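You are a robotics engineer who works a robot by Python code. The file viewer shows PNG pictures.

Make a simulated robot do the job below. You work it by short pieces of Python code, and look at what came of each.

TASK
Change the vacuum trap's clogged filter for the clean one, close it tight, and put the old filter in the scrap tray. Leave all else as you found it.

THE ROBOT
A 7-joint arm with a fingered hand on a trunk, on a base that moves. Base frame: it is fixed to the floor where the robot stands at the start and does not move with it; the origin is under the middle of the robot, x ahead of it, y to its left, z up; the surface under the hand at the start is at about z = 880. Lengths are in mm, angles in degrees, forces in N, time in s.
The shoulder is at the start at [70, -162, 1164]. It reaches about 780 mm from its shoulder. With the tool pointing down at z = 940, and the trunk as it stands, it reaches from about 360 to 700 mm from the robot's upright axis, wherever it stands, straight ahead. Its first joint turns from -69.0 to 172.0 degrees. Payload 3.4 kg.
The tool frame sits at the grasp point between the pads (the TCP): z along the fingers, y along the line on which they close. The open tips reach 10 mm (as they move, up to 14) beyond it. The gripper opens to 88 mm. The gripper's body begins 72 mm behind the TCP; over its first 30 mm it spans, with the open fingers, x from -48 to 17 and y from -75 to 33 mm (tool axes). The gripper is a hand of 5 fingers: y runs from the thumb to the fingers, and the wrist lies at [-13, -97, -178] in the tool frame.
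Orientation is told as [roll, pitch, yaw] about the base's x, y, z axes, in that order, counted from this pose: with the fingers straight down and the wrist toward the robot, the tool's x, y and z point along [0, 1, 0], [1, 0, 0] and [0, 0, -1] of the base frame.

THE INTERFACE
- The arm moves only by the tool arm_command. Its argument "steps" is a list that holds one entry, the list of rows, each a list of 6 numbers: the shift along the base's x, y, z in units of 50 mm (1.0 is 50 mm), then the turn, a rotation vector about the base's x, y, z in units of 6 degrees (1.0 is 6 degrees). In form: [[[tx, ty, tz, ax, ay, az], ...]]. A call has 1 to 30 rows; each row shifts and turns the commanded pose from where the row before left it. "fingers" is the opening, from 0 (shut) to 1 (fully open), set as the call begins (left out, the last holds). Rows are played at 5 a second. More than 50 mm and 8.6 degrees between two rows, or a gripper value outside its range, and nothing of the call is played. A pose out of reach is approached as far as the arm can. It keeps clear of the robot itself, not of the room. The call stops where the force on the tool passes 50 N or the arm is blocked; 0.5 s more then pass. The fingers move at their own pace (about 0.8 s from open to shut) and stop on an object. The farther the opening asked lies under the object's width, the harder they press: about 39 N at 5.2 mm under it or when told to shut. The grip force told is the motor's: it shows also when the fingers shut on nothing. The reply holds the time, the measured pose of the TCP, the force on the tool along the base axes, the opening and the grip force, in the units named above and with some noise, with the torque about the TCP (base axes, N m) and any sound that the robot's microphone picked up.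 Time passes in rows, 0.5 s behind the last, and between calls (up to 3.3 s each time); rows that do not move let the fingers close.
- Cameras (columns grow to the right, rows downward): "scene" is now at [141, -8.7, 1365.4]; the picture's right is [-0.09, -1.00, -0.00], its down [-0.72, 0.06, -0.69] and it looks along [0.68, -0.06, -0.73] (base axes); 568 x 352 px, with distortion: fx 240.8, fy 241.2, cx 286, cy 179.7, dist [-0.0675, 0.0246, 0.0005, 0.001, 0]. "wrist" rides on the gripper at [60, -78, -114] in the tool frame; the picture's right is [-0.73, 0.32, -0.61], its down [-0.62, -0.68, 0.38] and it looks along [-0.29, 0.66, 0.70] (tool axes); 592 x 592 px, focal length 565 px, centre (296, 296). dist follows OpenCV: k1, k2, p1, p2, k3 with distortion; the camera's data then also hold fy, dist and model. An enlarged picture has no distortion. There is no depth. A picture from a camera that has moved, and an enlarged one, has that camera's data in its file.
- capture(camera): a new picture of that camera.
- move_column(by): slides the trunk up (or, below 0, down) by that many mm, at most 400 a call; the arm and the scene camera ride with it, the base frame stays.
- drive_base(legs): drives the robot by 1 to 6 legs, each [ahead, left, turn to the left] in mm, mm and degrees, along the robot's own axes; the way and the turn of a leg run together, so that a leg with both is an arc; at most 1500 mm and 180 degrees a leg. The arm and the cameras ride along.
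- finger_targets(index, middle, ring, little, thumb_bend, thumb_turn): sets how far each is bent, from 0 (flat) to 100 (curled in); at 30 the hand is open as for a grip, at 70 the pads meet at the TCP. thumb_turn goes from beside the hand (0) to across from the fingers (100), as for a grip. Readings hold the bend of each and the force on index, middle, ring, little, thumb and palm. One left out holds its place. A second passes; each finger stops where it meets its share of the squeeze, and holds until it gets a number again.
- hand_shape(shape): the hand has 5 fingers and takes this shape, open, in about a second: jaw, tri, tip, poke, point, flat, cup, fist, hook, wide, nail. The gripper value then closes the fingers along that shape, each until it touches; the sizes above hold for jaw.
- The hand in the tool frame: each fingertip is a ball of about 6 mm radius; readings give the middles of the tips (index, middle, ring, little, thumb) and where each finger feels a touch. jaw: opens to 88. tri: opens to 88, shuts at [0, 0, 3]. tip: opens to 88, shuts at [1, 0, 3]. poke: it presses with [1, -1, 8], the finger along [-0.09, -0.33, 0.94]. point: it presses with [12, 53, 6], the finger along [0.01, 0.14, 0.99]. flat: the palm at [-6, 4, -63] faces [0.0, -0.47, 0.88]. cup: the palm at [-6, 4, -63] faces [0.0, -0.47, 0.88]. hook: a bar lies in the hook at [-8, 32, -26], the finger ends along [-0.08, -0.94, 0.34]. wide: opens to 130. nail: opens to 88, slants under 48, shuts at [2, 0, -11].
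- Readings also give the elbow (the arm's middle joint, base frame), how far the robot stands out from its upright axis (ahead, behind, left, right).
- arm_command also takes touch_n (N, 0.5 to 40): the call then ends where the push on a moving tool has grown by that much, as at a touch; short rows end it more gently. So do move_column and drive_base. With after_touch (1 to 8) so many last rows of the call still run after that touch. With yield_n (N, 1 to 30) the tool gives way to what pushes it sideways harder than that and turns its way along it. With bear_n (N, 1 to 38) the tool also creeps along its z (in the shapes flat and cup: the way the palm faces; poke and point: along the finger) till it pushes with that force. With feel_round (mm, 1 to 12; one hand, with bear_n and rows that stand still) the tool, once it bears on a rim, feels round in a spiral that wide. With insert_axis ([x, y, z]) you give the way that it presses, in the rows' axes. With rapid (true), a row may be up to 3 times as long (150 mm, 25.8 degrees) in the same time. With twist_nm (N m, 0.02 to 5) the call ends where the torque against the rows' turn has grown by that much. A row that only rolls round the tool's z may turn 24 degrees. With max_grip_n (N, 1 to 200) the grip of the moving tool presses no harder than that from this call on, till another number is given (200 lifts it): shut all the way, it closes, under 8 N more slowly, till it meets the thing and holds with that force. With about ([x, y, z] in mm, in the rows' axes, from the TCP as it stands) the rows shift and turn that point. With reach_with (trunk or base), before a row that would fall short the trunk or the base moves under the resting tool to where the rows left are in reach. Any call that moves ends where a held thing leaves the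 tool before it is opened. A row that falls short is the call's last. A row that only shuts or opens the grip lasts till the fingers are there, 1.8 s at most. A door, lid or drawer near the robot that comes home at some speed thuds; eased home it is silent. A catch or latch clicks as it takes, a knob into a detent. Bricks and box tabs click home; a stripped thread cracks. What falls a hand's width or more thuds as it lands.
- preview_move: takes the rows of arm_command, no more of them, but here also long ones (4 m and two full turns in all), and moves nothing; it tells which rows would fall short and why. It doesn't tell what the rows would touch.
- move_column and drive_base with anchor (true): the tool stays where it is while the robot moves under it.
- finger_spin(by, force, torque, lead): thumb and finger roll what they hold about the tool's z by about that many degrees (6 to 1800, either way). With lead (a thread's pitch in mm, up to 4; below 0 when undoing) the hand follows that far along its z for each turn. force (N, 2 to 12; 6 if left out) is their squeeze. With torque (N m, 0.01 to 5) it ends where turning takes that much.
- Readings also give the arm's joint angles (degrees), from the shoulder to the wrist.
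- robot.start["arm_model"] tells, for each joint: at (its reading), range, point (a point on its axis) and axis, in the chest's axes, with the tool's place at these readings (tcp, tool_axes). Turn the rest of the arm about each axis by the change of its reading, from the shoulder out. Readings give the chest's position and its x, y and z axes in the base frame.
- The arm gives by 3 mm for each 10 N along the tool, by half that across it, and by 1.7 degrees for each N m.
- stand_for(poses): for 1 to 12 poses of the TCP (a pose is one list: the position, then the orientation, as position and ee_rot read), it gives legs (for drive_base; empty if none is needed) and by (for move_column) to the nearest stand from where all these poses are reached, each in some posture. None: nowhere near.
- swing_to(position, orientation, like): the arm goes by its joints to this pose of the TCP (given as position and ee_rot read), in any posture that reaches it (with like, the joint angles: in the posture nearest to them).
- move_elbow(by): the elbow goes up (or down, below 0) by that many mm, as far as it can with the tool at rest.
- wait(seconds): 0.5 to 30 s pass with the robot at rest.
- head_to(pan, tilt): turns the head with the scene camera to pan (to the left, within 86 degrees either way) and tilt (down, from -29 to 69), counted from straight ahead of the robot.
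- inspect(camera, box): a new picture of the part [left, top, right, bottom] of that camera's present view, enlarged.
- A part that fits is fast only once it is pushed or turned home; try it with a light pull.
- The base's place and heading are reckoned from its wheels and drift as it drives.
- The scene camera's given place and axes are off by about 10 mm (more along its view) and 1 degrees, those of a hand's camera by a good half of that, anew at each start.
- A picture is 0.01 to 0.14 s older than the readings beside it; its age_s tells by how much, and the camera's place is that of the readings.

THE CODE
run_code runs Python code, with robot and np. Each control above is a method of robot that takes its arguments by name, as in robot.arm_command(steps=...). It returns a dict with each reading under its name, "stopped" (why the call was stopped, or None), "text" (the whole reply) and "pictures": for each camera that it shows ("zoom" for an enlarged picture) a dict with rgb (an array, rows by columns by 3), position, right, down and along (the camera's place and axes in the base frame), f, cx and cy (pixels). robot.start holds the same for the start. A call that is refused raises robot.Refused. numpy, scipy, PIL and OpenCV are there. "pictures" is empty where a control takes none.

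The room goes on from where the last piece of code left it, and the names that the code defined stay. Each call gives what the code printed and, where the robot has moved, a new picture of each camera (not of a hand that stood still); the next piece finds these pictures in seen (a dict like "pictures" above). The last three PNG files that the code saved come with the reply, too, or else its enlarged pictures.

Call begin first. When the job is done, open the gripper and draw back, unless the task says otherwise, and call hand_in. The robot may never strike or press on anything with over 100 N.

Request:
begin()

```text
The code runs in /workdir/runs/start0.
t: 0.0
position: [423.9, 86.8, 1153.8]
ee_rot: [0.1, 0.0, 0.0]
contact_force: [-0.4, 0.3, 0.8]
moment: [0.0, -0.01, 0.01]
opening: 87.7
finger_force: 0.0
shape: jaw
bend: [30.0, 30.0, 30.0, 30.0, 30.0, 97.0]
finger forces: [0.0, 0.0, 0.1, 0.0, 0.0, 0.1]
fingertips: [[5.3, 49.7, 1.5], [-8.9, 50.1, 3.4], [-22.9, 49.4, -0.1], [-36.3, 48.2, -15.7], [0.1, -50.3, 1.2]]
joint angles: [131.7, 9.4, -98.9, 107.1, 92.1, -80.8, 97.1]
elbow: [305.6, -185.4, 1366.7]
trunk travel left (down, up): [-650.0, 290.0]
robot x, y, heading: [-0.7, 0.5, -0.1]
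stands out: [487.0, 261.0, 261.0, 261.0]
chest position: [2.2, -1.3, 1162.8]
chest axes: [[1.0, 0.0, -0.0007], [0.0, 1.0, 0.0007], [0.0007, -0.0007, 1.0]]
head pan, tilt: [-4.9, 46.6]
at 0 s; pictures: scene, wrist
```

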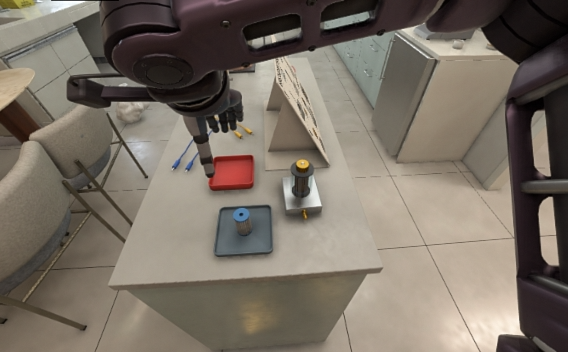

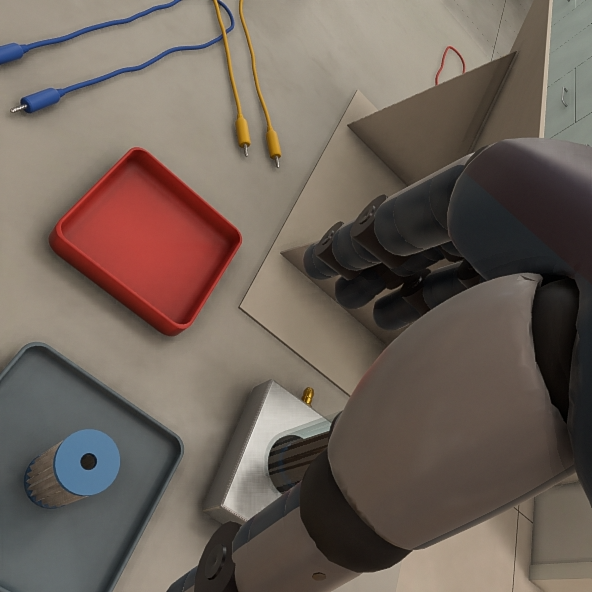

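```python
print(robot.start.keys())
print(robot.start['arm_model'])
for k,v in robot.start['pictures'].items():
    print(k,{a:b for a,b in v.items() if a!='rgb'})
from PIL import Image
r=robot.inspect(camera='scene',box=[260,140,350,230])
Image.fromarray(r['pictures']['zoom']['rgb']).save('a.png')
print({a:b for a,b in r['pictures']['zoom'].items() if a!='rgb'}, r['pictures']['zoom']['rgb'].shape)
r=robot.inspect(camera='scene',box=[190,140,330,270])
Image.fromarray(r['pictures']['zoom']['rgb']).save('b.png')
```

```text
dict_keys(['stopped', 'text', 't', 'position', 'ee_rot', 'contact_force', 'moment', 'opening', 'finger_force', 'shape', 'bend', 'finger forces', 'fingertips', 'joint angles', 'elbow', 'trunk travel left (down, up)', 'robot x, y, heading', 'stands out', 'chest position', 'chest axes', 'head pan, tilt', 'pictures', 'arm_model'])
{'at': [131.7, 9.42, -98.93, 107.05, 92.08, -80.79, 97.09], 'range': [[-66.0, 170.0], [-23.0, 147.0], [-147.0, 147.0], [2.0, 144.0], [-164.0, 164.0], [-81.0, 81.0], [-172.0, 172.0]], 'point': [[69.2, -94.3, 0.1], [69.2, -160.8, 0.2], [137.4, -175.9, 61.0], [303.0, -183.5, 202.8], [324.8, -97.9, 203.9], [324.5, 76.0, 168.2], [357.7, 76.0, 124.3]], 'axis': [[0.0, -1.0, 0.0007], [0.6657, -0.0005, -0.7462], [0.7362, -0.1632, 0.6568], [-0.6387, 0.1537, 0.754], [-0.0017, 0.9796, -0.2011], [0.7921, 0.1241, 0.5976], [0.6022, 0.0005, -0.7983]], 'slides': [False, False, False, False, False, False, False], 'tcp': [421.5, 88.7, -9.6], 'tool_axes': [[-0.0009, 1.0, 0.0], [1.0, 0.0009, 0.0005], [0.0005, 0.0, -1.0]]}
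scene {'position': array([ 141. ,   -8.7, 1365.4]), 'right': array([-8.500e-02, -9.964e-01, -7.000e-04]), 'down': array([-0.7249,  0.0623, -0.686 ]), 'along': array([ 0.6836, -0.0578, -0.7276]), 'f': 240.8, 'cx': 286.0, 'cy': 179.7, 'fy': 241.2, 'dist': array([-0.0675,  0.0246,  0.0005,  0.001 ,  0.    ]), 'model': 'radial', 'age_s': 0.043}
wrist {'position': array([ 345.5,  146.7, 1267. ]), 'right': array([ 0.3253, -0.7263,  0.6056]), 'down': array([-0.6816, -0.624 , -0.3822]), 'along': array([ 0.6554, -0.2884, -0.698 ]), 'f': 564.7, 'cx': 296.0, 'cy': 296.0, 'age_s': 0.043}
{'position': array([ 141. ,   -8.7, 1365.4]), 'right': array([-8.500e-02, -9.964e-01, -7.000e-04]), 'down': array([-0.7249,  0.0623, -0.686 ]), 'along': array([ 0.6836, -0.0578, -0.7276]), 'f': 934.4, 'cx': 209.6, 'cy': 154.8, 'age_s': 0.043} (351, 568, 3)
at 0 s; pictures: a.png, b.png
```

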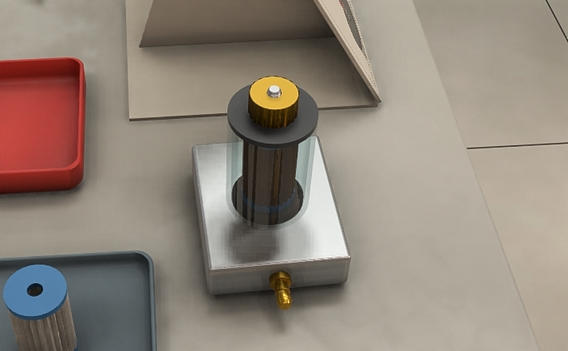

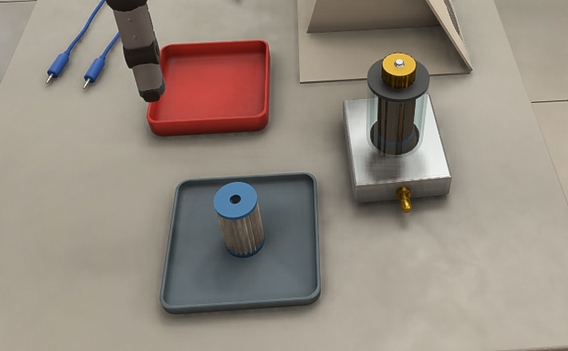

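```python
import cv2
from scipy.spatial.transform import Rotation as Rot
np.set_printoptions(precision=2,suppress=True,linewidth=150)
def ray(p,u,v):
    if 'dist' in p and p.get('dist') is not None:
        K=np.array([[p['f'],0,p['cx']],[0,p.get('fy',p['f']),p['cy']],[0,0,1.]])
        x,y=cv2.undistortPoints(np.array([[[u,v]]],float),K,np.array(p['dist']))[0,0]
    else:
        x=(u-p['cx'])/p['f']; y=(v-p['cy'])/p.get('fy',p['f'])
    d=np.array(p['along'])+x*np.array(p['right'])+y*np.array(p['down'])
    return np.array(p['position'],float),d/np.linalg.norm(d)
def onz(p,u,v,z):
    o,d=ray(p,u,v); return o+d*(z-o[2])/d[2]
def proj(p,X):
    d=np.array(X,float)-p['position']
    c=np.array([d@p['right'],d@p['down'],d@p['along']])
    if 'dist' in p and p.get('dist') is not None:
        K=np.array([[p['f'],0,p['cx']],[0,p.get('fy',p['f']),p['cy']],[0,0,1.]])
        return cv2.projectPoints(c[None],np.zeros(3),np.zeros(3),K,np.array(p['dist']))[0][0,0]
    return np.array([p['cx']+p['f']*c[0]/c[2],p['cy']+p.get('fy',p['f'])*c[1]/c[2]])
def tri(rs):
    A=np.zeros((3,3));b=np.zeros(3)
    for o,d in rs:
        M=np.eye(3)-np.outer(d,d);A+=M;b+=M@o
    X=np.linalg.solve(A,b)
    return X,[float(np.linalg.norm(np.cross(X-o,d))) for o,d in rs]
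def zoom(cam,box,name):
    r=robot.inspect(camera=cam,box=box); p=r['pictures']['zoom']
    Image.fromarray(p['rgb']).save(name); return p
z1=zoom('scene',[262,150,346,202],'a.png')
z2=zoom('scene',[200,195,295,260],'b.png')
z3=zoom('wrist',[0,400,150,550],'c.png')
S0=robot.start['pictures']['scene'];W0=robot.start['pictures']['wrist']
print(tri([ray(S0,241.5,214),ray(W0,88,461)]))
for uv in [(215,255),(272,252),(270,205),(220,208),(208,190),(254,188),(253,155),(212,157),(286,214),(321,211),(110,288),(382,271)]:
    print(uv,onz(S0,*uv,880))
```

```text
(array([467.8 ,  70.95, 905.39]), [6.043038324488739, 6.043038324488721])
(215, 255) [387.76 124.71 880.  ]
(272, 252) [385.17   1.36 880.  ]
(270, 205) [513.22   0.43 880.  ]
(220, 208) [514.18 126.09 880.  ]
(208, 190) [577.24 164.61 880.  ]
(254, 188) [573.93  41.04 880.  ]
(253, 155) [709.59  45.01 880.  ]
(212, 157) [711.72 170.8  880.  ]
(286, 214) [482.38 -37.47 880.  ]
(321, 211) [ 483.83 -124.45  880.  ]
(110, 288) [330.94 329.68 880.  ]
(382, 271) [ 322.02 -222.91  880.  ]
at 0 s; pictures: a.png, b.png, c.png
```

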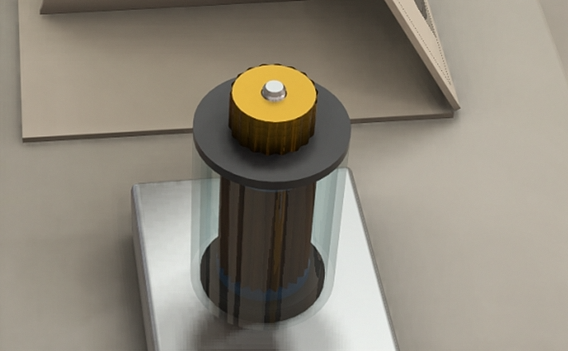

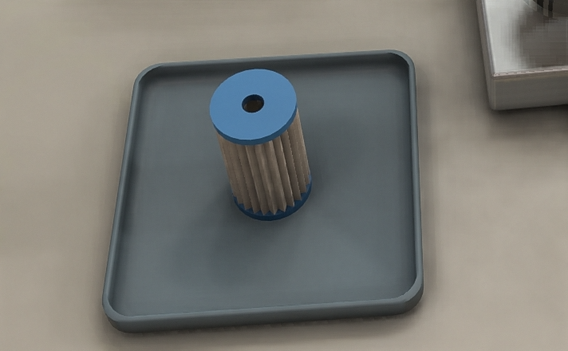

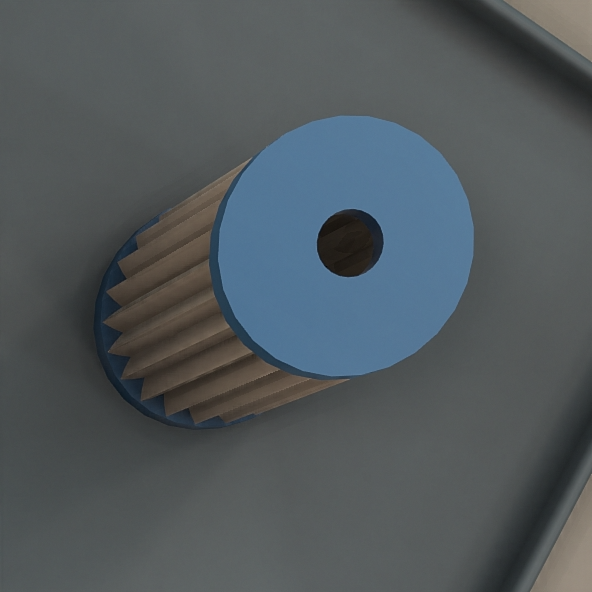

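```python
R0=np.array([[0,1,0],[1,0,0],[0,0,-1.]]).T
def Rof(e): return Rot.from_euler('xyz',e,degrees=True).as_matrix()@R0
def eof(R): return Rot.from_matrix(R@R0.T).as_euler('xyz',degrees=True)
last=robot.start
def show(r,keys=('t','position','ee_rot','contact_force','moment','opening','finger_force','stopped')):
    print({k:r.get(k) for k in keys})
def state():
    global last
    last=robot.wait(seconds=0.5); return last
def rows_to(p,e=None,step=30,astep=6,frm=None):
    r=frm or last
    d=np.array(p,float)-np.array(r['position'])
    rv=np.zeros(3) if e is None else Rot.from_matrix(Rof(e)@Rof(r['ee_rot']).T).as_rotvec(degrees=True)
    n=int(max(1,np.ceil(np.linalg.norm(d)/step),np.ceil(np.linalg.norm(rv)/astep)))
    return [[*map(float,d/n/50),*map(float,rv/n/6)] for _ in range(n)]
def cmd(rows,**kw):
    global last
    last=robot.arm_command(steps=[rows],**kw); return last
def goto(p,e=None,step=30,astep=6,quiet=False,**kw):
    rows=rows_to(p,e,step,astep)
    while rows:
        r=cmd(rows[:30],**kw); rows=rows[30:]
        if r['stopped']: break
    if not quiet: show(r)
    return r
views=[]
def snap(name=None):
    r=robot.capture(camera='wrist'); p=r['pictures']['wrist']
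    s=r if 'position' in r else last
    p['tcp']=np.array(s['position']);p['e']=np.array(s['ee_rot'])
    views.append(p)
    if name: Image.fromarray(p['rgb']).save(name)
    return p
p=snap(); print(p['tcp'],p['e'])
print(robot.preview_move(steps=[rows_to([480,-40,1120],[0,0,0])])['text'])
r=goto([480,-40,1120],[0,0,0]); print(r['text'])
p=snap()
```

```text
[ 423.9   86.8 1153.8] [0.1 0.  0. ]
every row is in reach
fingertips at the last pose, as now bent (base frame): [[527.0, -34.0, 1118.0], [528.0, -48.0, 1117.0], [528.0, -62.0, 1120.0], [526.0, -75.0, 1136.0], [428.0, -39.0, 1119.0]]
{'t': 1.6, 'position': [479.1, -40.4, 1120.1], 'ee_rot': [0.1, 0.2, 0.1], 'contact_force': [-0.3, -0.9, -0.1], 'moment': [-0.01, -0.03, -0.02], 'opening': 87.7, 'finger_force': 0.0, 'stopped': None}
t: 1.6
position: [479.1, -40.4, 1120.1]
ee_rot: [0.1, 0.2, 0.1]
contact_force: [-0.3, -0.9, -0.1]
moment: [-0.01, -0.03, -0.02]
opening: 87.7
finger_force: 0.0
shape: jaw
bend: [30.0, 30.0, 30.0, 30.0, 30.0, 97.0]
finger forces: [0.1, 0.1, 0.0, 0.0, 0.1, 0.1]
fingertips: [[5.3, 49.7, 1.5], [-8.9, 50.1, 3.4], [-22.9, 49.4, -0.1], [-36.3, 48.2, -15.7], [0.1, -50.3, 1.2]]
joint angles: [135.9, 28.2, -118.0, 114.9, 87.3, -65.1, 85.2]
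elbow: [275.1, -285.5, 1357.8]
joints allow a turn about the tool's z of: [70.0, -120.0]
trunk travel left (down, up): [-650.0, 290.0]
robot x, y, heading: [-0.7, 0.5, -0.1]
stands out: [544.0, 261.0, 261.0, 357.0]
chest position: [0.4, -1.8, 1163.9]
chest axes: [[1.0, 0.0, -0.0008], [0.0, 1.0, 0.0014], [0.0008, -0.0014, 1.0]]
head pan, tilt: [-4.9, 46.6]
at 2 s; pictures: scene, wrist
```

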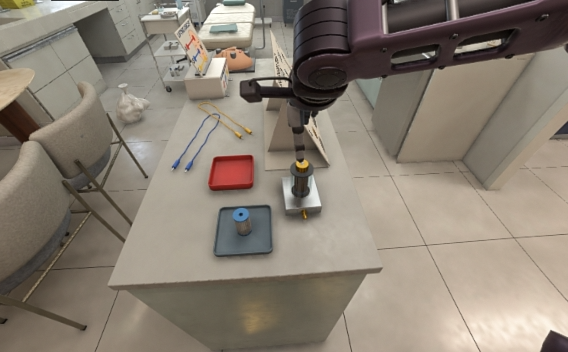

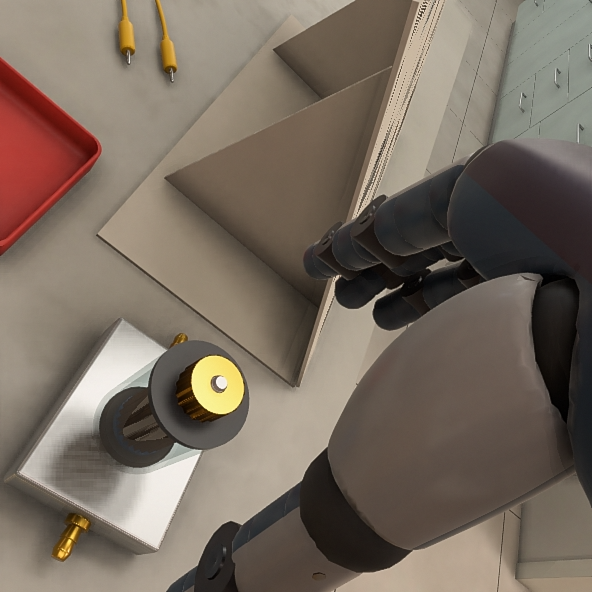

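```python
poses=[([430,-60,1120],[0,0,0]),([440,-60,1110],[0,0,50]),([440,-10,1110],[0,0,-35])]
for i,(p_,e_) in enumerate(poses):
    t=robot.preview_move(steps=[rows_to(p_,e_)])['text']; print(t.split('\n')[0])
    goto(p_,e_); state(); snap(f'v{i}.png'); print(last['joint angles'])
print(len(views))
```

```text
every row is in reach
{'t': 3.3, 'position': [429.3, -60.2, 1119.8], 'ee_rot': [-0.1, -0.1, 0.1], 'contact_force': [-0.3, 0.4, -0.3], 'moment': [0.02, 0.04, -0.03], 'opening': 87.8, 'finger_force': 0.0, 'stopped': None}
[140.3, 33.8, -116.8, 127.1, 87.1, -68.2, 91.1]
every row is in reach
{'t': 6.0, 'position': [439.0, -59.2, 1110.5], 'ee_rot': [-0.1, -0.2, 49.8], 'contact_force': [0.8, -0.1, 0.8], 'moment': [-0.01, 0.04, 0.01], 'opening': 87.8, 'finger_force': 0.0, 'stopped': None}
[127.9, 47.0, -110.8, 119.5, 102.3, -50.0, 22.5]
every row is in reach
{'t': 9.9, 'position': [440.5, -7.3, 1109.2], 'ee_rot': [0.3, 0.3, -35.1], 'contact_force': [-0.7, -0.5, 0.4], 'moment': [0.05, 0.01, -0.01], 'opening': 87.8, 'finger_force': 0.0, 'stopped': None}
[144.2, 7.8, -124.1, 112.1, 103.6, -74.1, 122.1]
5
at 10 s; pictures: scene, wrist, v0.png, v1.png, v2.png
```

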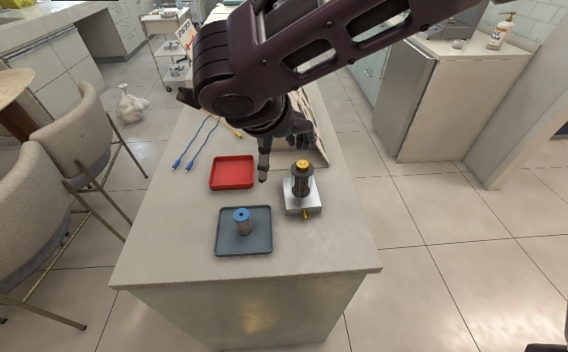

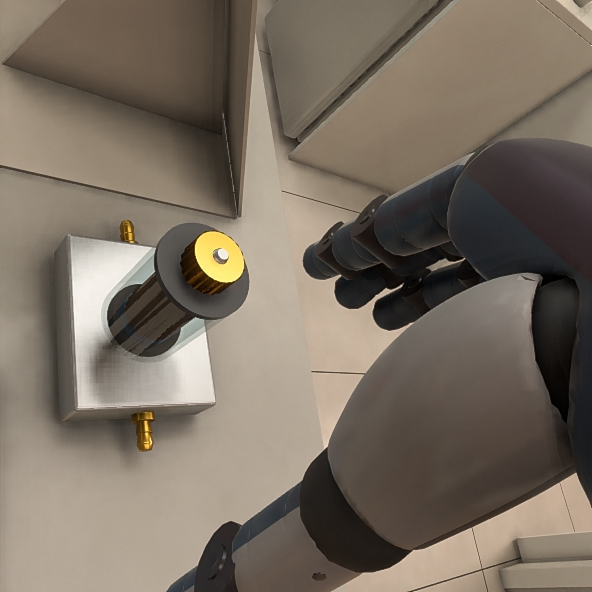

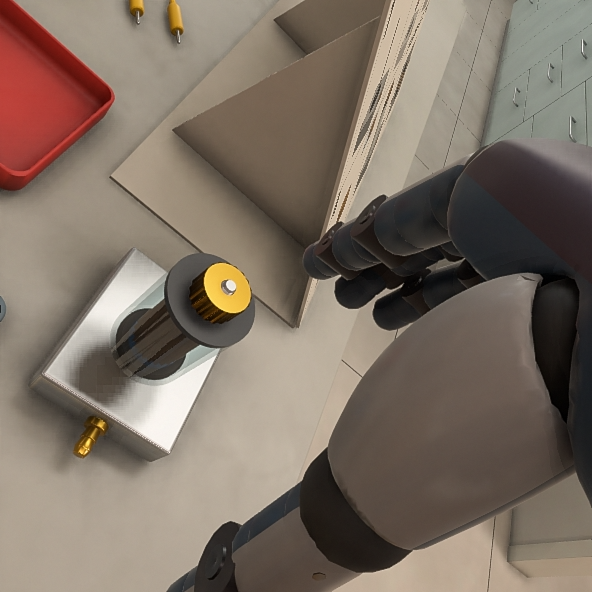

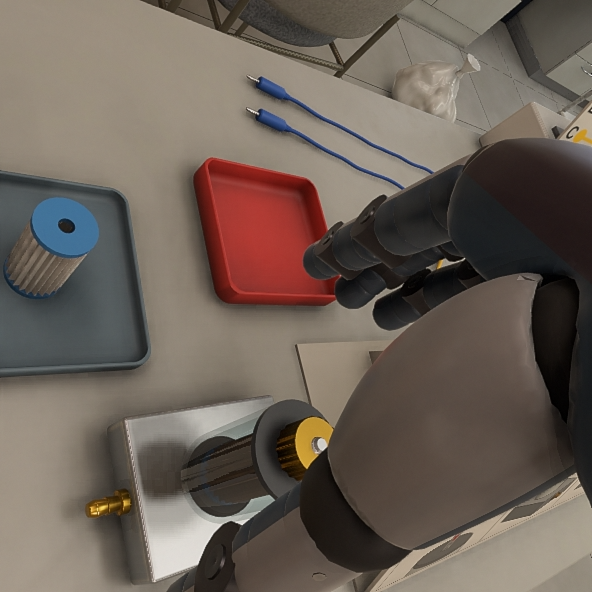

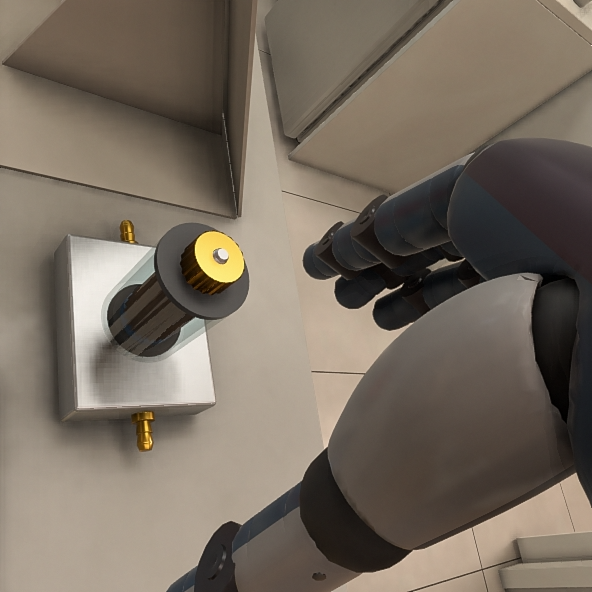

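```python
poses=[([400,60,1040],[0,0,0]),([420,20,1070],[0,0,60]),([440,-110,1090],[0,0,35])]
for i,(p_,e_) in enumerate(poses):
    t=robot.preview_move(steps=[rows_to(p_,e_)])['text']; print(t.split('\n')[0])
    if i==0: goto([400,60,1110],e_)
    goto(p_,e_); state(); snap(f'v{i}.png'); print(last['joint angles'])
print(len(views))
```

```text
every row is in reach
{'t': 12.1, 'position': [400.3, 58.7, 1109.9], 'ee_rot': [-0.3, -0.4, -0.1], 'contact_force': [0.2, 0.1, 0.5], 'moment': [0.01, 0.0, 0.0], 'opening': 87.8, 'finger_force': 0.1, 'stopped': None}
{'t': 13.2, 'position': [400.3, 59.8, 1041.6], 'ee_rot': [0.1, 0.2, -0.2], 'contact_force': [0.4, 0.2, 0.6], 'moment': [0.02, -0.03, 0.0], 'opening': 87.8, 'finger_force': 0.2, 'stopped': None}
[134.9, 5.2, -118.9, 124.3, 80.4, -62.4, 119.5]
every row is in reach
{'t': 16.4, 'position': [418.8, 18.8, 1072.1], 'ee_rot': [0.3, -0.2, 60.7], 'contact_force': [-0.6, 0.2, 0.1], 'moment': [0.02, 0.04, 0.01], 'opening': 87.8, 'finger_force': 0.0, 'stopped': None}
[127.2, 33.2, -116.4, 120.4, 100.1, -37.0, 24.8]
every row is in reach
{'t': 18.3, 'position': [438.0, -109.1, 1090.2], 'ee_rot': [-0.1, 0.0, 34.8], 'contact_force': [0.5, 0.7, 0.2], 'moment': [-0.03, -0.04, 0.0], 'opening': 87.8, 'finger_force': 0.1, 'stopped': None}
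[137.1, 52.0, -124.5, 125.9, 92.6, -47.8, 38.4]
8
at 19 s; pictures: scene, wrist, v0.png, v1.png, v2.png
```

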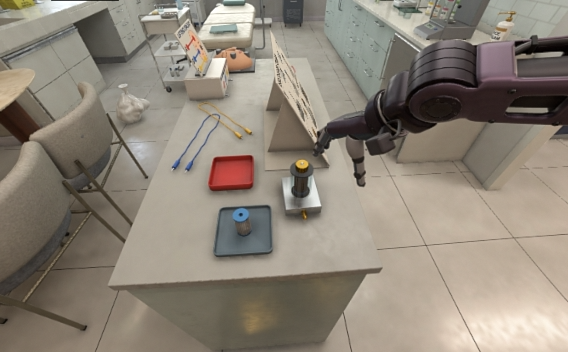

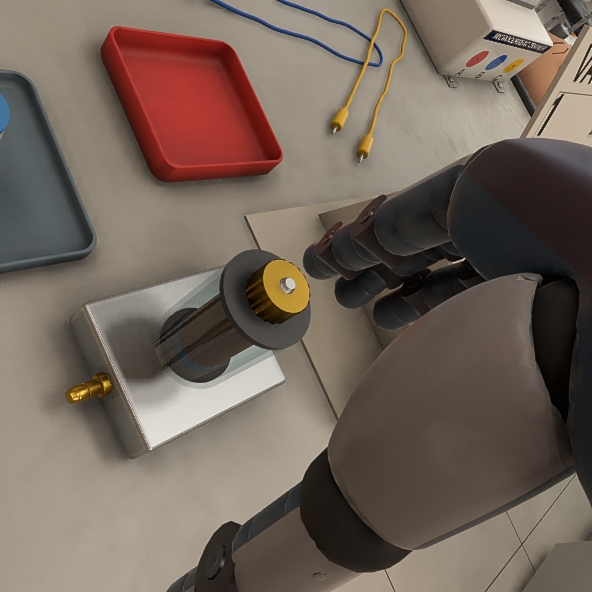

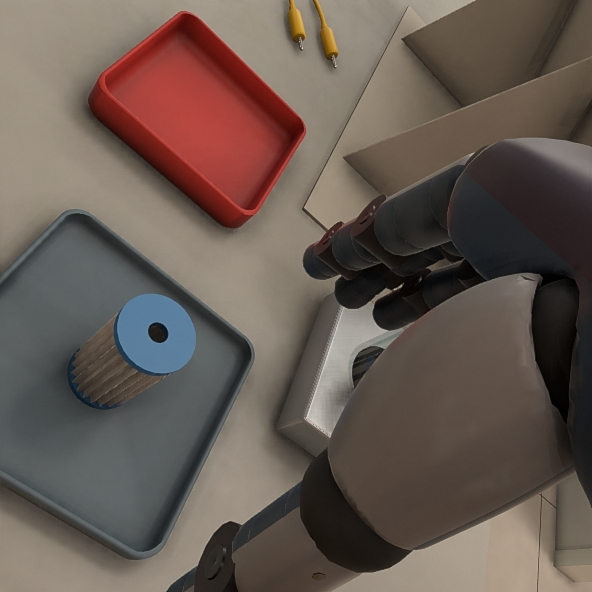

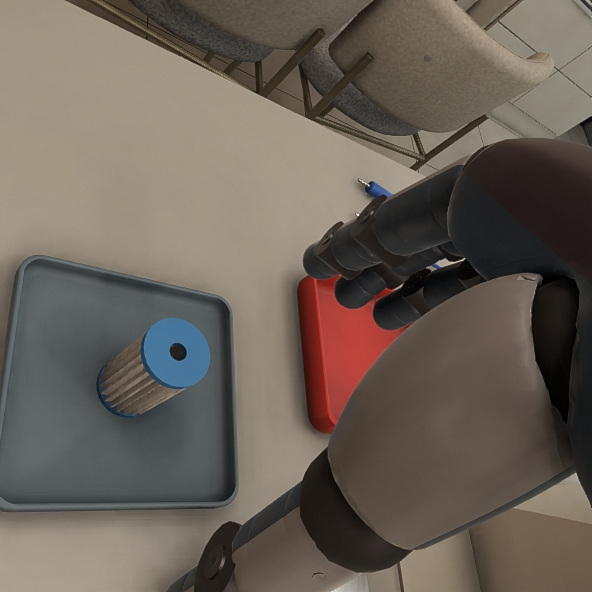

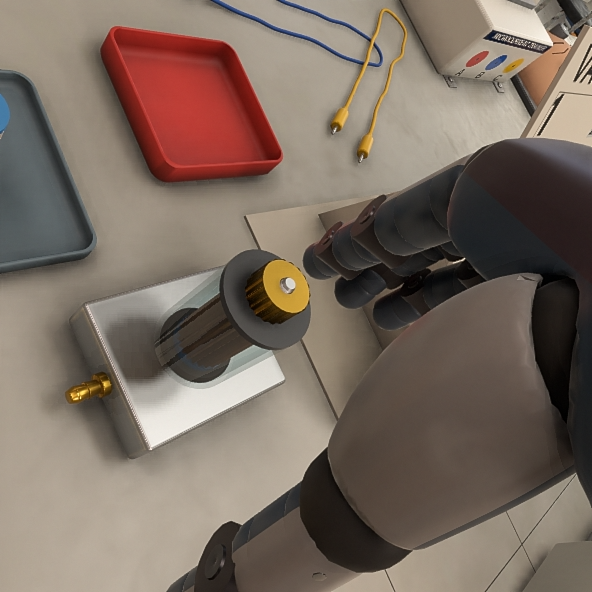

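```python
obs={
'fh':{0:(88.5,461.5),3:(66,225),5:(157.5,332.5),6:(178,351.5)},
'rod':{1:(220,382),2:(229.5,286),3:(321,443),4:(222,254),7:(289,284.5)},
'bc':{0:(239.5,307),1:(97,234),2:(110,176),3:(296,344),5:(302.5,208),7:(244.5,215.5)},
'tc':{0:(280,252),1:(164,177),2:(172,130),4:(3,63),5:(343,157),7:(318,214)},
'br':{1:(298,387),2:(297,327),4:(238,217)},
'y1':{0:(247,155),1:(129,64),2:(138,24),5:(302,50),7:(332,134)},
'y2':{0:(278,166),1:(172,81),2:(179,42),5:(335,68),7:(360,163)},
}
def sheet(obs,names,R=12,S=6):
    rowsI=[]
    for n in names:
        row=[]
        for i,(u,v) in obs[n].items():
            im=views[i]['rgb']
            M=np.array([[S,0,-(u-R)*S],[0,S,-(v-R)*S]],float)
            c=cv2.warpAffine(im,M,(2*R*S,2*R*S),flags=cv2.INTER_CUBIC)
            cv2.drawMarker(c,(R*S,R*S),(255,0,0),cv2.MARKER_CROSS,10,1)
            cv2.putText(c,f'{n}{i}',(2,12),0,0.45,(0,255,0),1)
            row.append(c)
        while len(row)<6: row.append(np.zeros_like(c))
        rowsI.append(np.hstack(row))
    return np.vstack(rowsI)
Image.fromarray(sheet(obs,list(obs))).save('a.png')
```

```text
at 19 s; pictures: a.png
```

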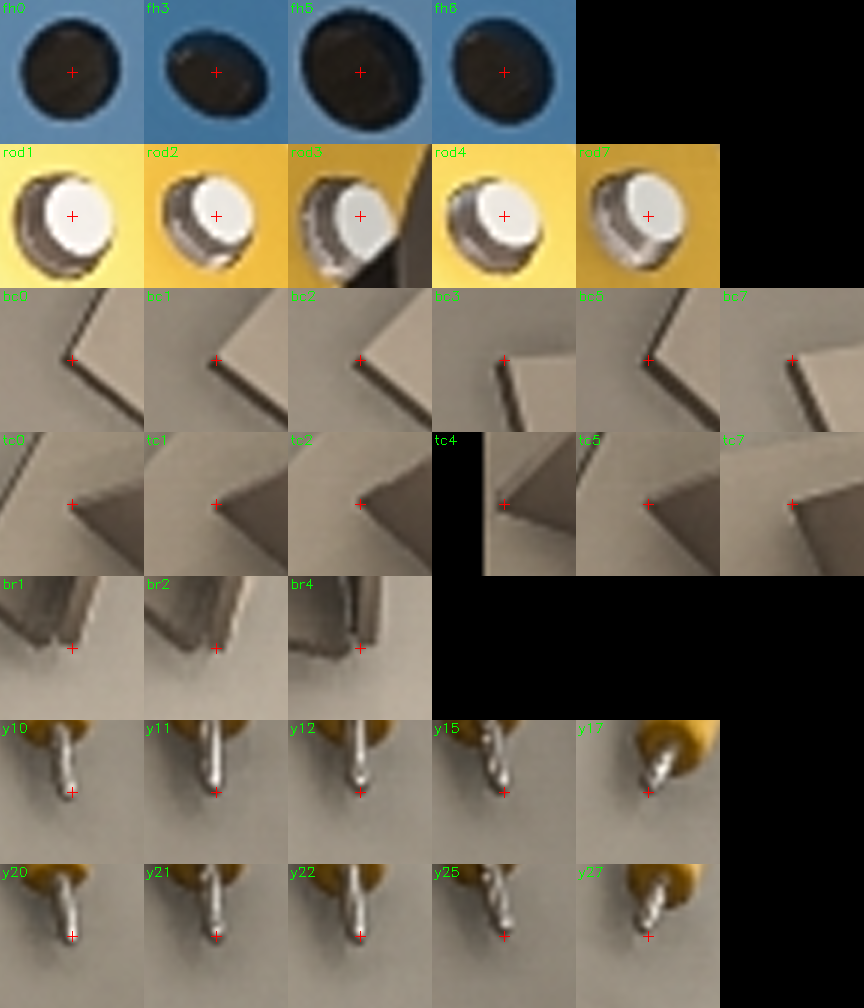

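```python
from scipy.optimize import least_squares
obs['fh']={0:(88.3,461.2),3:(66.1,225.4),5:(158.0,332.2),6:(177.8,351.4)}
obs['rod']={1:(221,382),2:(230.2,285),3:(321.5,443.3),4:(222.5,253.3),7:(290.2,283)}
obs['bc']={0:(239.3,306.7),1:(97.5,234),2:(110.2,175.7),3:(296,343.7),5:(303.2,207.7),7:(245,215.2)}
obs['y1'][0]=(246.3,155.5); obs['y2'][0]=(277.8,166.5)
obs['br']={1:(298,386.5),2:(297,327.2),4:(238.3,216.7)}
def corr(p,x):
    A=np.array([p['right'],p['down'],p['along']]).T
    U,_,Vt=np.linalg.svd(A);A=U@Vt
    q=dict(p); q['position']=np.array(p['position'])+A@x[:3]
    B=A@Rot.from_rotvec(x[3:6],degrees=True).as_matrix()
    q['right'],q['down'],q['along']=B.T
    return q
def BA(obs):
    names=list(obs)
    X0=np.array([tri([ray(views[i],*uv) for i,uv in obs[n].items()])[0] for n in names])
    nv=len(views)
    def res(v):
        x=v[:6];X=v[6:6+3*len(names)].reshape(-1,3);D=v[6+3*len(names):].reshape(-1,6);o=[]
        for n,P in zip(names,X):
            for i,uv in obs[n].items(): o+=list((proj(corr(views[i],x+D[i]),P)-uv)/0.5)
        o+=list(x[:3]/6)+list(x[3:]/0.6)
        o+=list((D/np.array([.3,.3,.3,.07,.07,.07])).ravel())
        return np.array(o)
    s=least_squares(res,np.r_[np.zeros(6),X0.ravel(),np.zeros(6*nv)])
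    C=np.linalg.inv(s.jac.T@s.jac);sd=np.sqrt(np.diag(C))
    print('cal',s.x[:6],sd[:6],'rms',np.sqrt(np.mean(s.fun**2)))
    for k,n in enumerate(names): print(n,X0[k],s.x[6+3*k:9+3*k],sd[6+3*k:9+3*k])
    return s.x[:6],{n:s.x[6+3*k:9+3*k] for k,n in enumerate(names)}
CAL,PT=BA(obs)
```

```text
cal [ 5.17 -0.8   4.3  -0.48  0.15  0.24] [3.72 2.5  4.19 0.22 0.17 0.16] rms 0.5136104075610053
fh [448.99  82.94 944.72] [451.68  78.35 951.13] [0.51 0.53 6.06]
rod [ 543.05  -59.59 1002.38] [ 540.6   -63.31 1010.48] [0.52 0.5  6.06]
bc [649.25  33.52 883.87] [649.55  26.54 888.43] [0.94 0.89 6.23]
tc [734.08  24.99 885.5 ] [732.46  16.98 889.43] [1.35 1.16 6.31]
br [ 656.39 -160.54  882.57] [ 653.18 -165.63  887.61] [2.   1.64 6.65]
y1 [802.49 106.83 889.75] [802.9   97.45 892.08] [1.85 1.47 6.39]
y2 [827.22  73.52 888.08] [826.48  64.31 890.81] [1.97 1.53 6.42]
at 19 s; pictures: none, as the robot has not moved
```

```python
poses=[([430,-60,1090],[0,-30,0]),([470,-40,1110],[30,10,10]),([450,0,1100],[-25,-10,10])]
for i,(p_,e_) in enumerate(poses):
    t=robot.preview_move(steps=[rows_to(p_,e_)])['text']; print(t)
    if not t.startswith('every'): continue
    goto(p_,e_); state(); snap(f'v{i}.png'); print(last['joint angles'])
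print(len(views))
```

```text
would fall short: row 6, 7, 8 (row 6: joint 4 at its end (1 is at the shoulder); short by 6.0 mm and 6.0 degrees; the last pose is in reach with the trunk moved by -100.0 mm; with reach_with the robot looks for a place from which the rows are in reach)
fingertips at the last pose, as now bent (base frame): [[476.0, -56.0, 1113.0], [477.0, -70.0, 1112.0], [476.0, -84.0, 1115.0], [466.0, -97.0, 1128.0], [390.0, -61.0, 1064.0]]
every row is in reach
fingertips at the last pose, as now bent (base frame): [[519.0, -28.0, 1102.0], [520.0, -39.0, 1094.0], [522.0, -53.0, 1090.0], [525.0, -72.0, 1098.0], [423.0, -49.0, 1118.0]]
{'t': 20.7, 'position': [471.0, -40.4, 1108.8], 'ee_rot': [29.7, 9.7, 9.8], 'contact_force': [0.2, -0.2, 0.2], 'moment': [0.0, 0.03, 0.01], 'opening': 87.8, 'finger_force': 0.0, 'stopped': None}
[129.5, 43.8, -119.7, 112.5, 107.0, -42.5, 65.9]
every row is in reach
fingertips at the last pose, as now bent (base frame): [[498.0, 11.0, 1104.0], [500.0, -2.0, 1109.0], [500.0, -14.0, 1117.0], [496.0, -19.0, 1137.0], [402.0, -10.0, 1089.0]]
{'t': 23.8, 'position': [450.7, -0.0, 1100.0], 'ee_rot': [-25.3, -10.0, 10.0], 'contact_force': [-0.6, 0.2, 0.0], 'moment': [-0.01, 0.0, 0.03], 'opening': 87.8, 'finger_force': 0.0, 'stopped': None}
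[144.6, 4.0, -125.0, 121.8, 79.2, -69.7, 96.4]
10
at 24 s; pictures: scene, wrist, v1.png, v2.png
```

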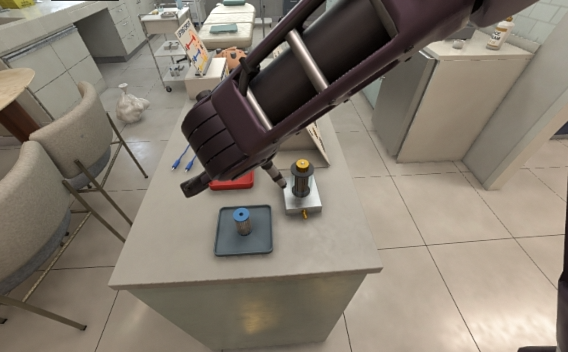

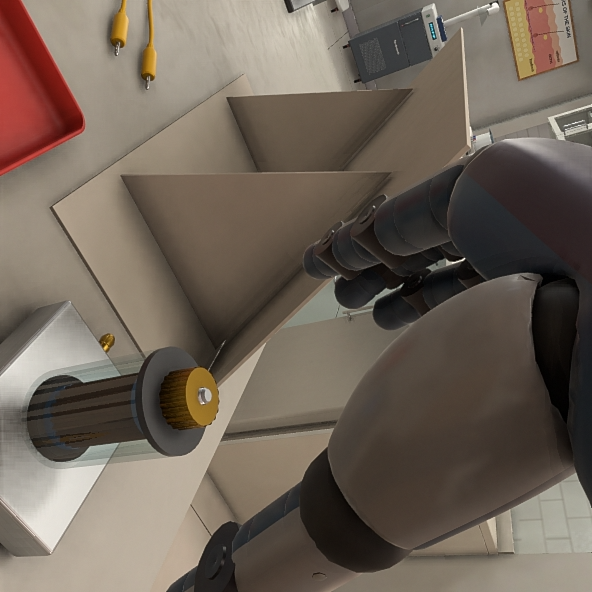

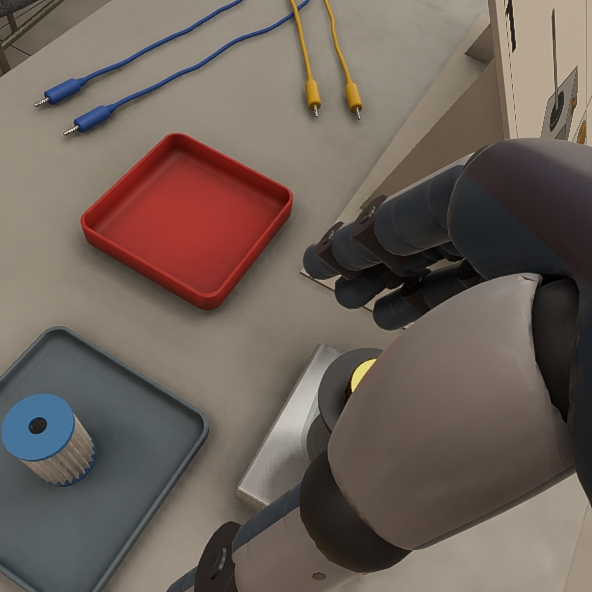

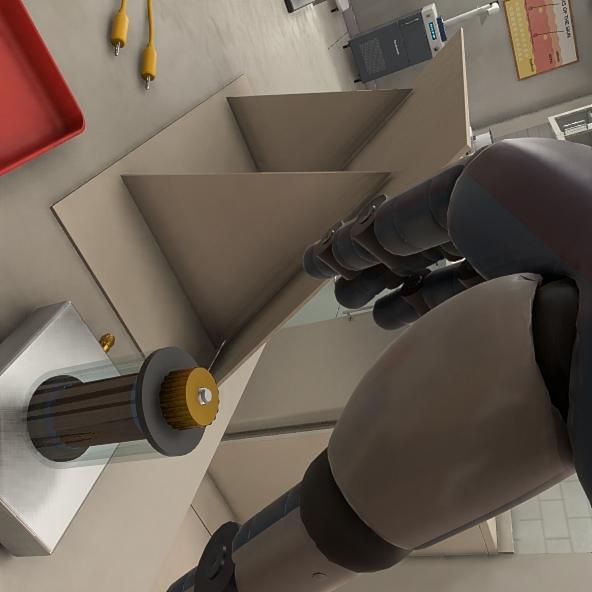

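```python
obs['fh'][9-1]=(38,425.5)
obs['y1'][8]=(316.3,116);obs['y2'][8]=(359,119)
obs['bc'][8]=(300.5,271)
obs['rod'][9]=(207,395.3);obs['bc'][9]=(51,207);obs['tc'][9]=(120.5,175);obs['y1'][9]=(116.3,55);obs['y2'][9]=(146.3,89)
o2={n:{i:uv for i,uv in obs[n].items() if i>=8} for n in obs if n!='br'}
Image.fromarray(sheet(o2,list(o2))).save('a.png')
CAL,PT=BA(obs)
zt=zoom('wrist',[10,300,230,520],'b.png')
```

```text
cal [ 2.32  0.94  7.53 -0.53  0.12  0.3 ] [0.94 0.8  0.94 0.13 0.13 0.1 ] rms 0.5673409539431709
fh [449.37  83.14 944.51] [451.87  78.34 945.76] [0.45 0.52 0.91]
rod [ 541.9   -59.77 1003.42] [ 540.25  -63.48 1005.95] [0.47 0.44 0.93]
bc [651.49  33.23 881.42] [649.95  26.37 883.  ] [0.87 0.61 1.15]
tc [734.76  24.76 884.1 ] [732.69  16.76 884.24] [1.29 0.73 1.34]
br [ 656.39 -160.54  882.57] [ 652.84 -165.85  882.7 ] [1.93 1.48 2.57]
y1 [807.68 107.06 886.05] [803.04  97.16 887.19] [1.62 0.97 1.37]
y2 [832.28  73.34 884.32] [826.24  63.95 885.79] [1.76 0.95 1.43]
at 24 s; pictures: a.png, b.png
```

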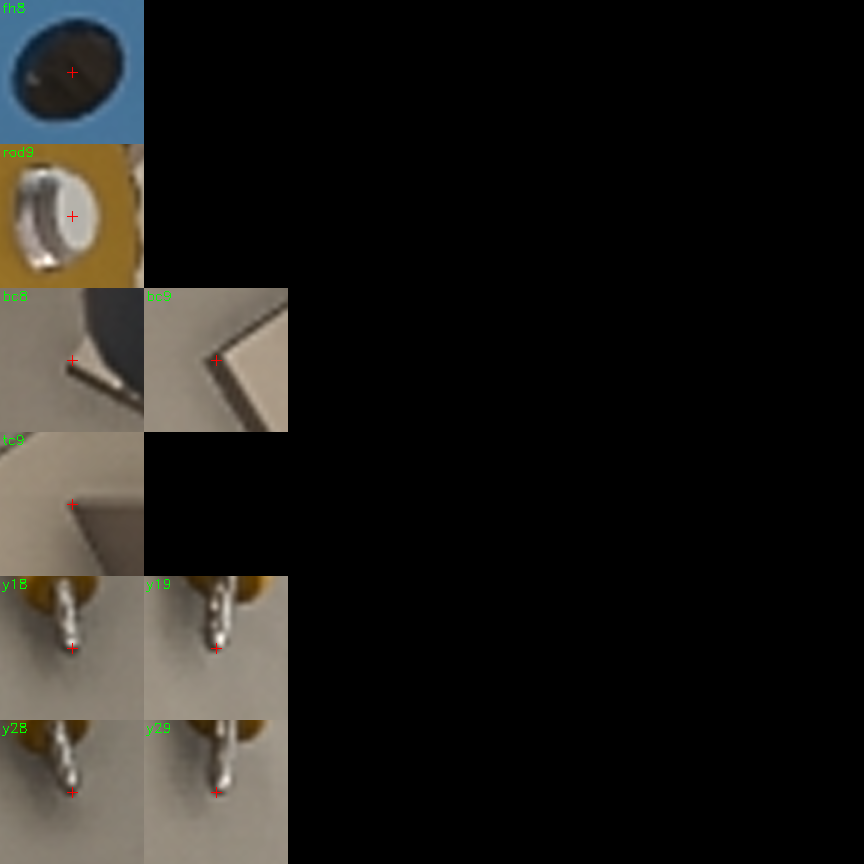

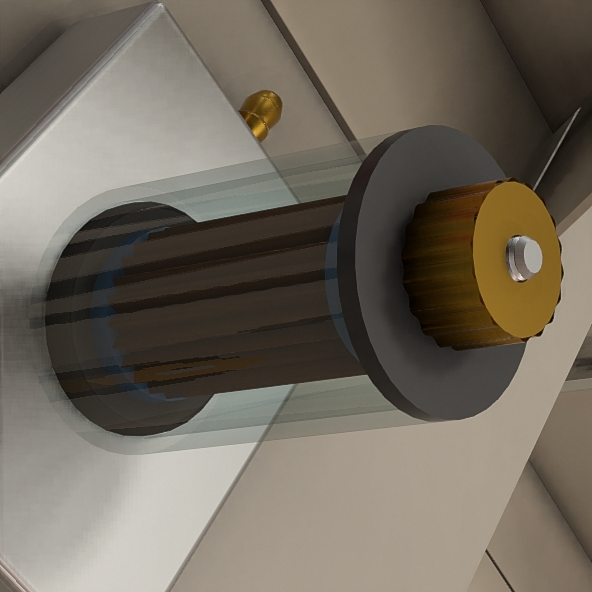

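```python
obs['fh'][8]=(37.4,425.1);obs['rod'][9]=(207.6,394.7);obs['bc'][9]=(51.8,206.6);obs['bc'][8]=(300.5,271.8)
CAL,PT=BA(obs)
def C(p): return corr(p,CAL)
def circ(c,r,n=72,ax=None):
    t=np.linspace(0,2*np.pi,n); P=np.c_[r*np.cos(t),r*np.sin(t),0*t]
    if ax is not None:
        ax=np.array(ax,float)/np.linalg.norm(ax); a=np.cross(ax,[1,0,0]);a/=np.linalg.norm(a);b=np.cross(ax,a)
        P=P[:,:1]*a+P[:,1:2]*b
    return np.array(c)+P
def over(p,circs,name=None,cal=True,S=1):
    q=C(p) if cal else p; im=cv2.resize(p['rgb'],None,fx=S,fy=S,interpolation=cv2.INTER_CUBIC).copy()
    for c in circs:
        for X in circ(*c):
            u,v=(proj(q,X)+0.5)*S-0.5
            cv2.circle(im,(int(round(u)),int(round(v))),1,(255,0,0) ,-1)
    if name: Image.fromarray(im).save(name)
    return im
def fitcirc(p,pts,c0,fix=None):
    # circle in horizontal plane; xy fixed -> z,r
    q=C(p)
    def res(v):
        return [np.linalg.norm(onz(q,u,w,v[0])[:2]-np.array(c0[:2]))-v[1] for u,w in pts]
    s=least_squares(res,[c0[2],15]); return s.x,s.fun
ROD=PT['rod']
print('nut top',fitcirc(zt,[(472,240),(510,181),(561,270),(525,338),(483,300),(545,210)],ROD))
print('nut bot',fitcirc(zt,[(402,265),(425,197),(418,318),(445,347)],ROD))
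print('lid top',fitcirc(zt,[(355,260),(435,125),(450,421),(375,170),(372,350),(520,375),(495,160)],ROD))
print('lid bot',fitcirc(zt,[(337,260),(356,180),(355,350),(400,408)],ROD))
print('gasket',fitcirc(zt,[(46,330),(140,201),(135,436),(70,245),(70,405)],ROD))
print('glass bot',fitcirc(zt,[(30,330),(55,235),(55,415),(120,454),(125,185)],ROD))
```

```text
cal [ 2.71  0.46  7.05 -0.58  0.11  0.29] [0.94 0.8  0.94 0.13 0.13 0.1 ] rms 0.5498536529858805
fh [449.32  83.19 944.67] [451.89  78.4  946.34] [0.45 0.52 0.91]
rod [ 541.89  -59.73 1003.53] [ 540.29  -63.47 1006.53] [0.47 0.44 0.93]
bc [651.33  33.19 881.6 ] [649.94  26.25 883.46] [0.87 0.62 1.15]
tc [734.76  24.76 884.1 ] [732.91  16.65 884.4 ] [1.29 0.73 1.34]
br [ 656.39 -160.54  882.57] [ 652.96 -166.11  882.94] [1.94 1.49 2.58]
y1 [807.68 107.06 886.05] [803.31  97.1  887.32] [1.62 0.97 1.38]
y2 [832.28  73.34 884.32] [826.51  63.85 885.93] [1.76 0.95 1.44]
nut top (array([1004.35,   14.06]), array([-0.22, -0.71,  0.54,  0.97,  0.09, -0.67]))
nut bot (array([990.05,  14.79]), array([ 0.1 , -0.67, -0.04,  0.61]))
lid top (array([989.92,  27.3 ]), array([-0.04, -1.16,  0.82, -0.89,  0.79,  1.48, -1.  ]))
lid bot (array([986.13,  27.2 ]), array([ 0.12, -1.06,  0.48,  0.45]))
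gasket (array([1161.65,  237.19]), array([-0.,  0., -0., -0., -0.]))
glass bot (array([1161.65,  237.19]), array([0., 0., 0., 0., 0.]))
at 24 s; pictures: none, as the robot has not moved
```

```python
def fitc3(data,c0,r0):
    def res(v):
        o=[]
        for p,pts in data:
            q=C(p); o+=[np.linalg.norm(onz(q,u,w,v[2])[:2]-v[:2])-v[3] for u,w in pts]
        return o
    s=least_squares(res,[*c0,r0]); return s.x,np.std(s.fun)
print('gasket',fitcirc(zt,[(46,330),(140,201),(135,436),(70,245),(70,405)],[*ROD[:2],910]))
print('glass bot',fitcirc(zt,[(30,330),(55,235),(55,415),(120,454),(125,185)],[*ROD[:2],910]))
FH=PT['fh']
print('f top',fitcirc(z3,[(218,255),(350,115),(474,240),(345,376),(255,155),(440,335)],FH))
print('f hole',fitcirc(z3,[(317,243),(350,209),(384,243),(350,277)],FH))
print('f bot',fitcirc(z3,[(94,320),(200,430),(125,400),(115,255)],[*FH[:2],885]))
# block corners
for n,o in {'blk_fl':{1:(121,318),2:(134,247),4:(69,235),9:(70,301)},'blk_nl':{1:(16,473),2:(41,374),4:(76,409),7:(85,305)},'blk_nr':{1:(157,549),2:(169,453),4:(215,403),7:(149,450)}}.items():
    print(n,tri([ray(C(views[i]),*uv) for i,uv in o.items()]))
for uv in [(138,148),(243,240),(178,327),(53,238)]: print('red',onz(C(views[0]),*uv,900))
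for uv in [(183,11),(307,130),(245,214),(98,80)]: print('red',onz(C(views[5]),*uv,900))
for uv in [(75,209),(255,352),(145,556)]: print('grey',onz(C(views[5]),*uv,888))
for uv in [(25,256),(233,298),(237,503),(0,503)]: print('grey',onz(C(views[6]),*uv,888))
x,y=ROD[:2]
cs=[([x,y,1004.3],14.3),([x,y,990],14.3),([x,y,990],27.2),([x,y,986],27.2),([x,y,908],27),([x,y,1006.5],2.7),([*FH],17),([*FH[:2],884],17)]
Image.fromarray(np.hstack([over(views[1],cs),over(views[4],cs)])).save('a.png')
Image.fromarray(np.hstack([over(views[5],cs),over(views[7],cs)])).save('b.png')
```

```text
gasket (array([912.28,  23.55]), array([-0.1 , -0.38,  0.65, -1.2 ,  1.04]))
glass bot (array([912.02,  27.08]), array([-0.29, -0.94,  0.97,  0.72, -0.46]))
f top (array([946.87,  17.59]), array([-0.13, -0.46, -0.11,  0.17, -0.08,  0.61]))
f hole (array([946.69,   4.58]), array([-0.13, -0.34,  0.17,  0.3 ]))
f bot (array([885.83,  17.71]), array([-0.14,  0.31,  0.22, -0.39]))
blk_fl (array([589.07, -17.51, 914.5 ]), [0.3660648292707933, 0.5651381871570055, 0.4747605050640746, 0.47869598202788444])
blk_nl (array([485.92, -21.91, 906.91]), [0.5057049861740726, 0.9385538856850442, 0.19815221296076593, 0.43561930724454395])
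blk_nr (array([ 488.96, -109.35,  907.2 ]), [0.10422948672814558, 1.1932003350800586, 0.6470998825999095, 0.6655721986374918])
red [699.82 175.28 900.  ]
red [697.85  58.38 900.  ]
red [584.08  66.25 900.  ]
red [580.16 174.35 900.  ]
red [700.5  178.97 900.  ]
red [701.96  58.56 900.  ]
red [586.91  64.48 900.  ]
red [590.55 178.98 900.  ]
grey [517.16 140.4  888.  ]
grey [515.92  12.6  888.  ]
grey [390.57  17.56 888.  ]
grey [390.   143.26 888.  ]
grey [521.15 146.25 888.  ]
grey [518.13  15.15 888.  ]
grey [393.46  17.   888.  ]
at 24 s; pictures: a.png, b.png
```

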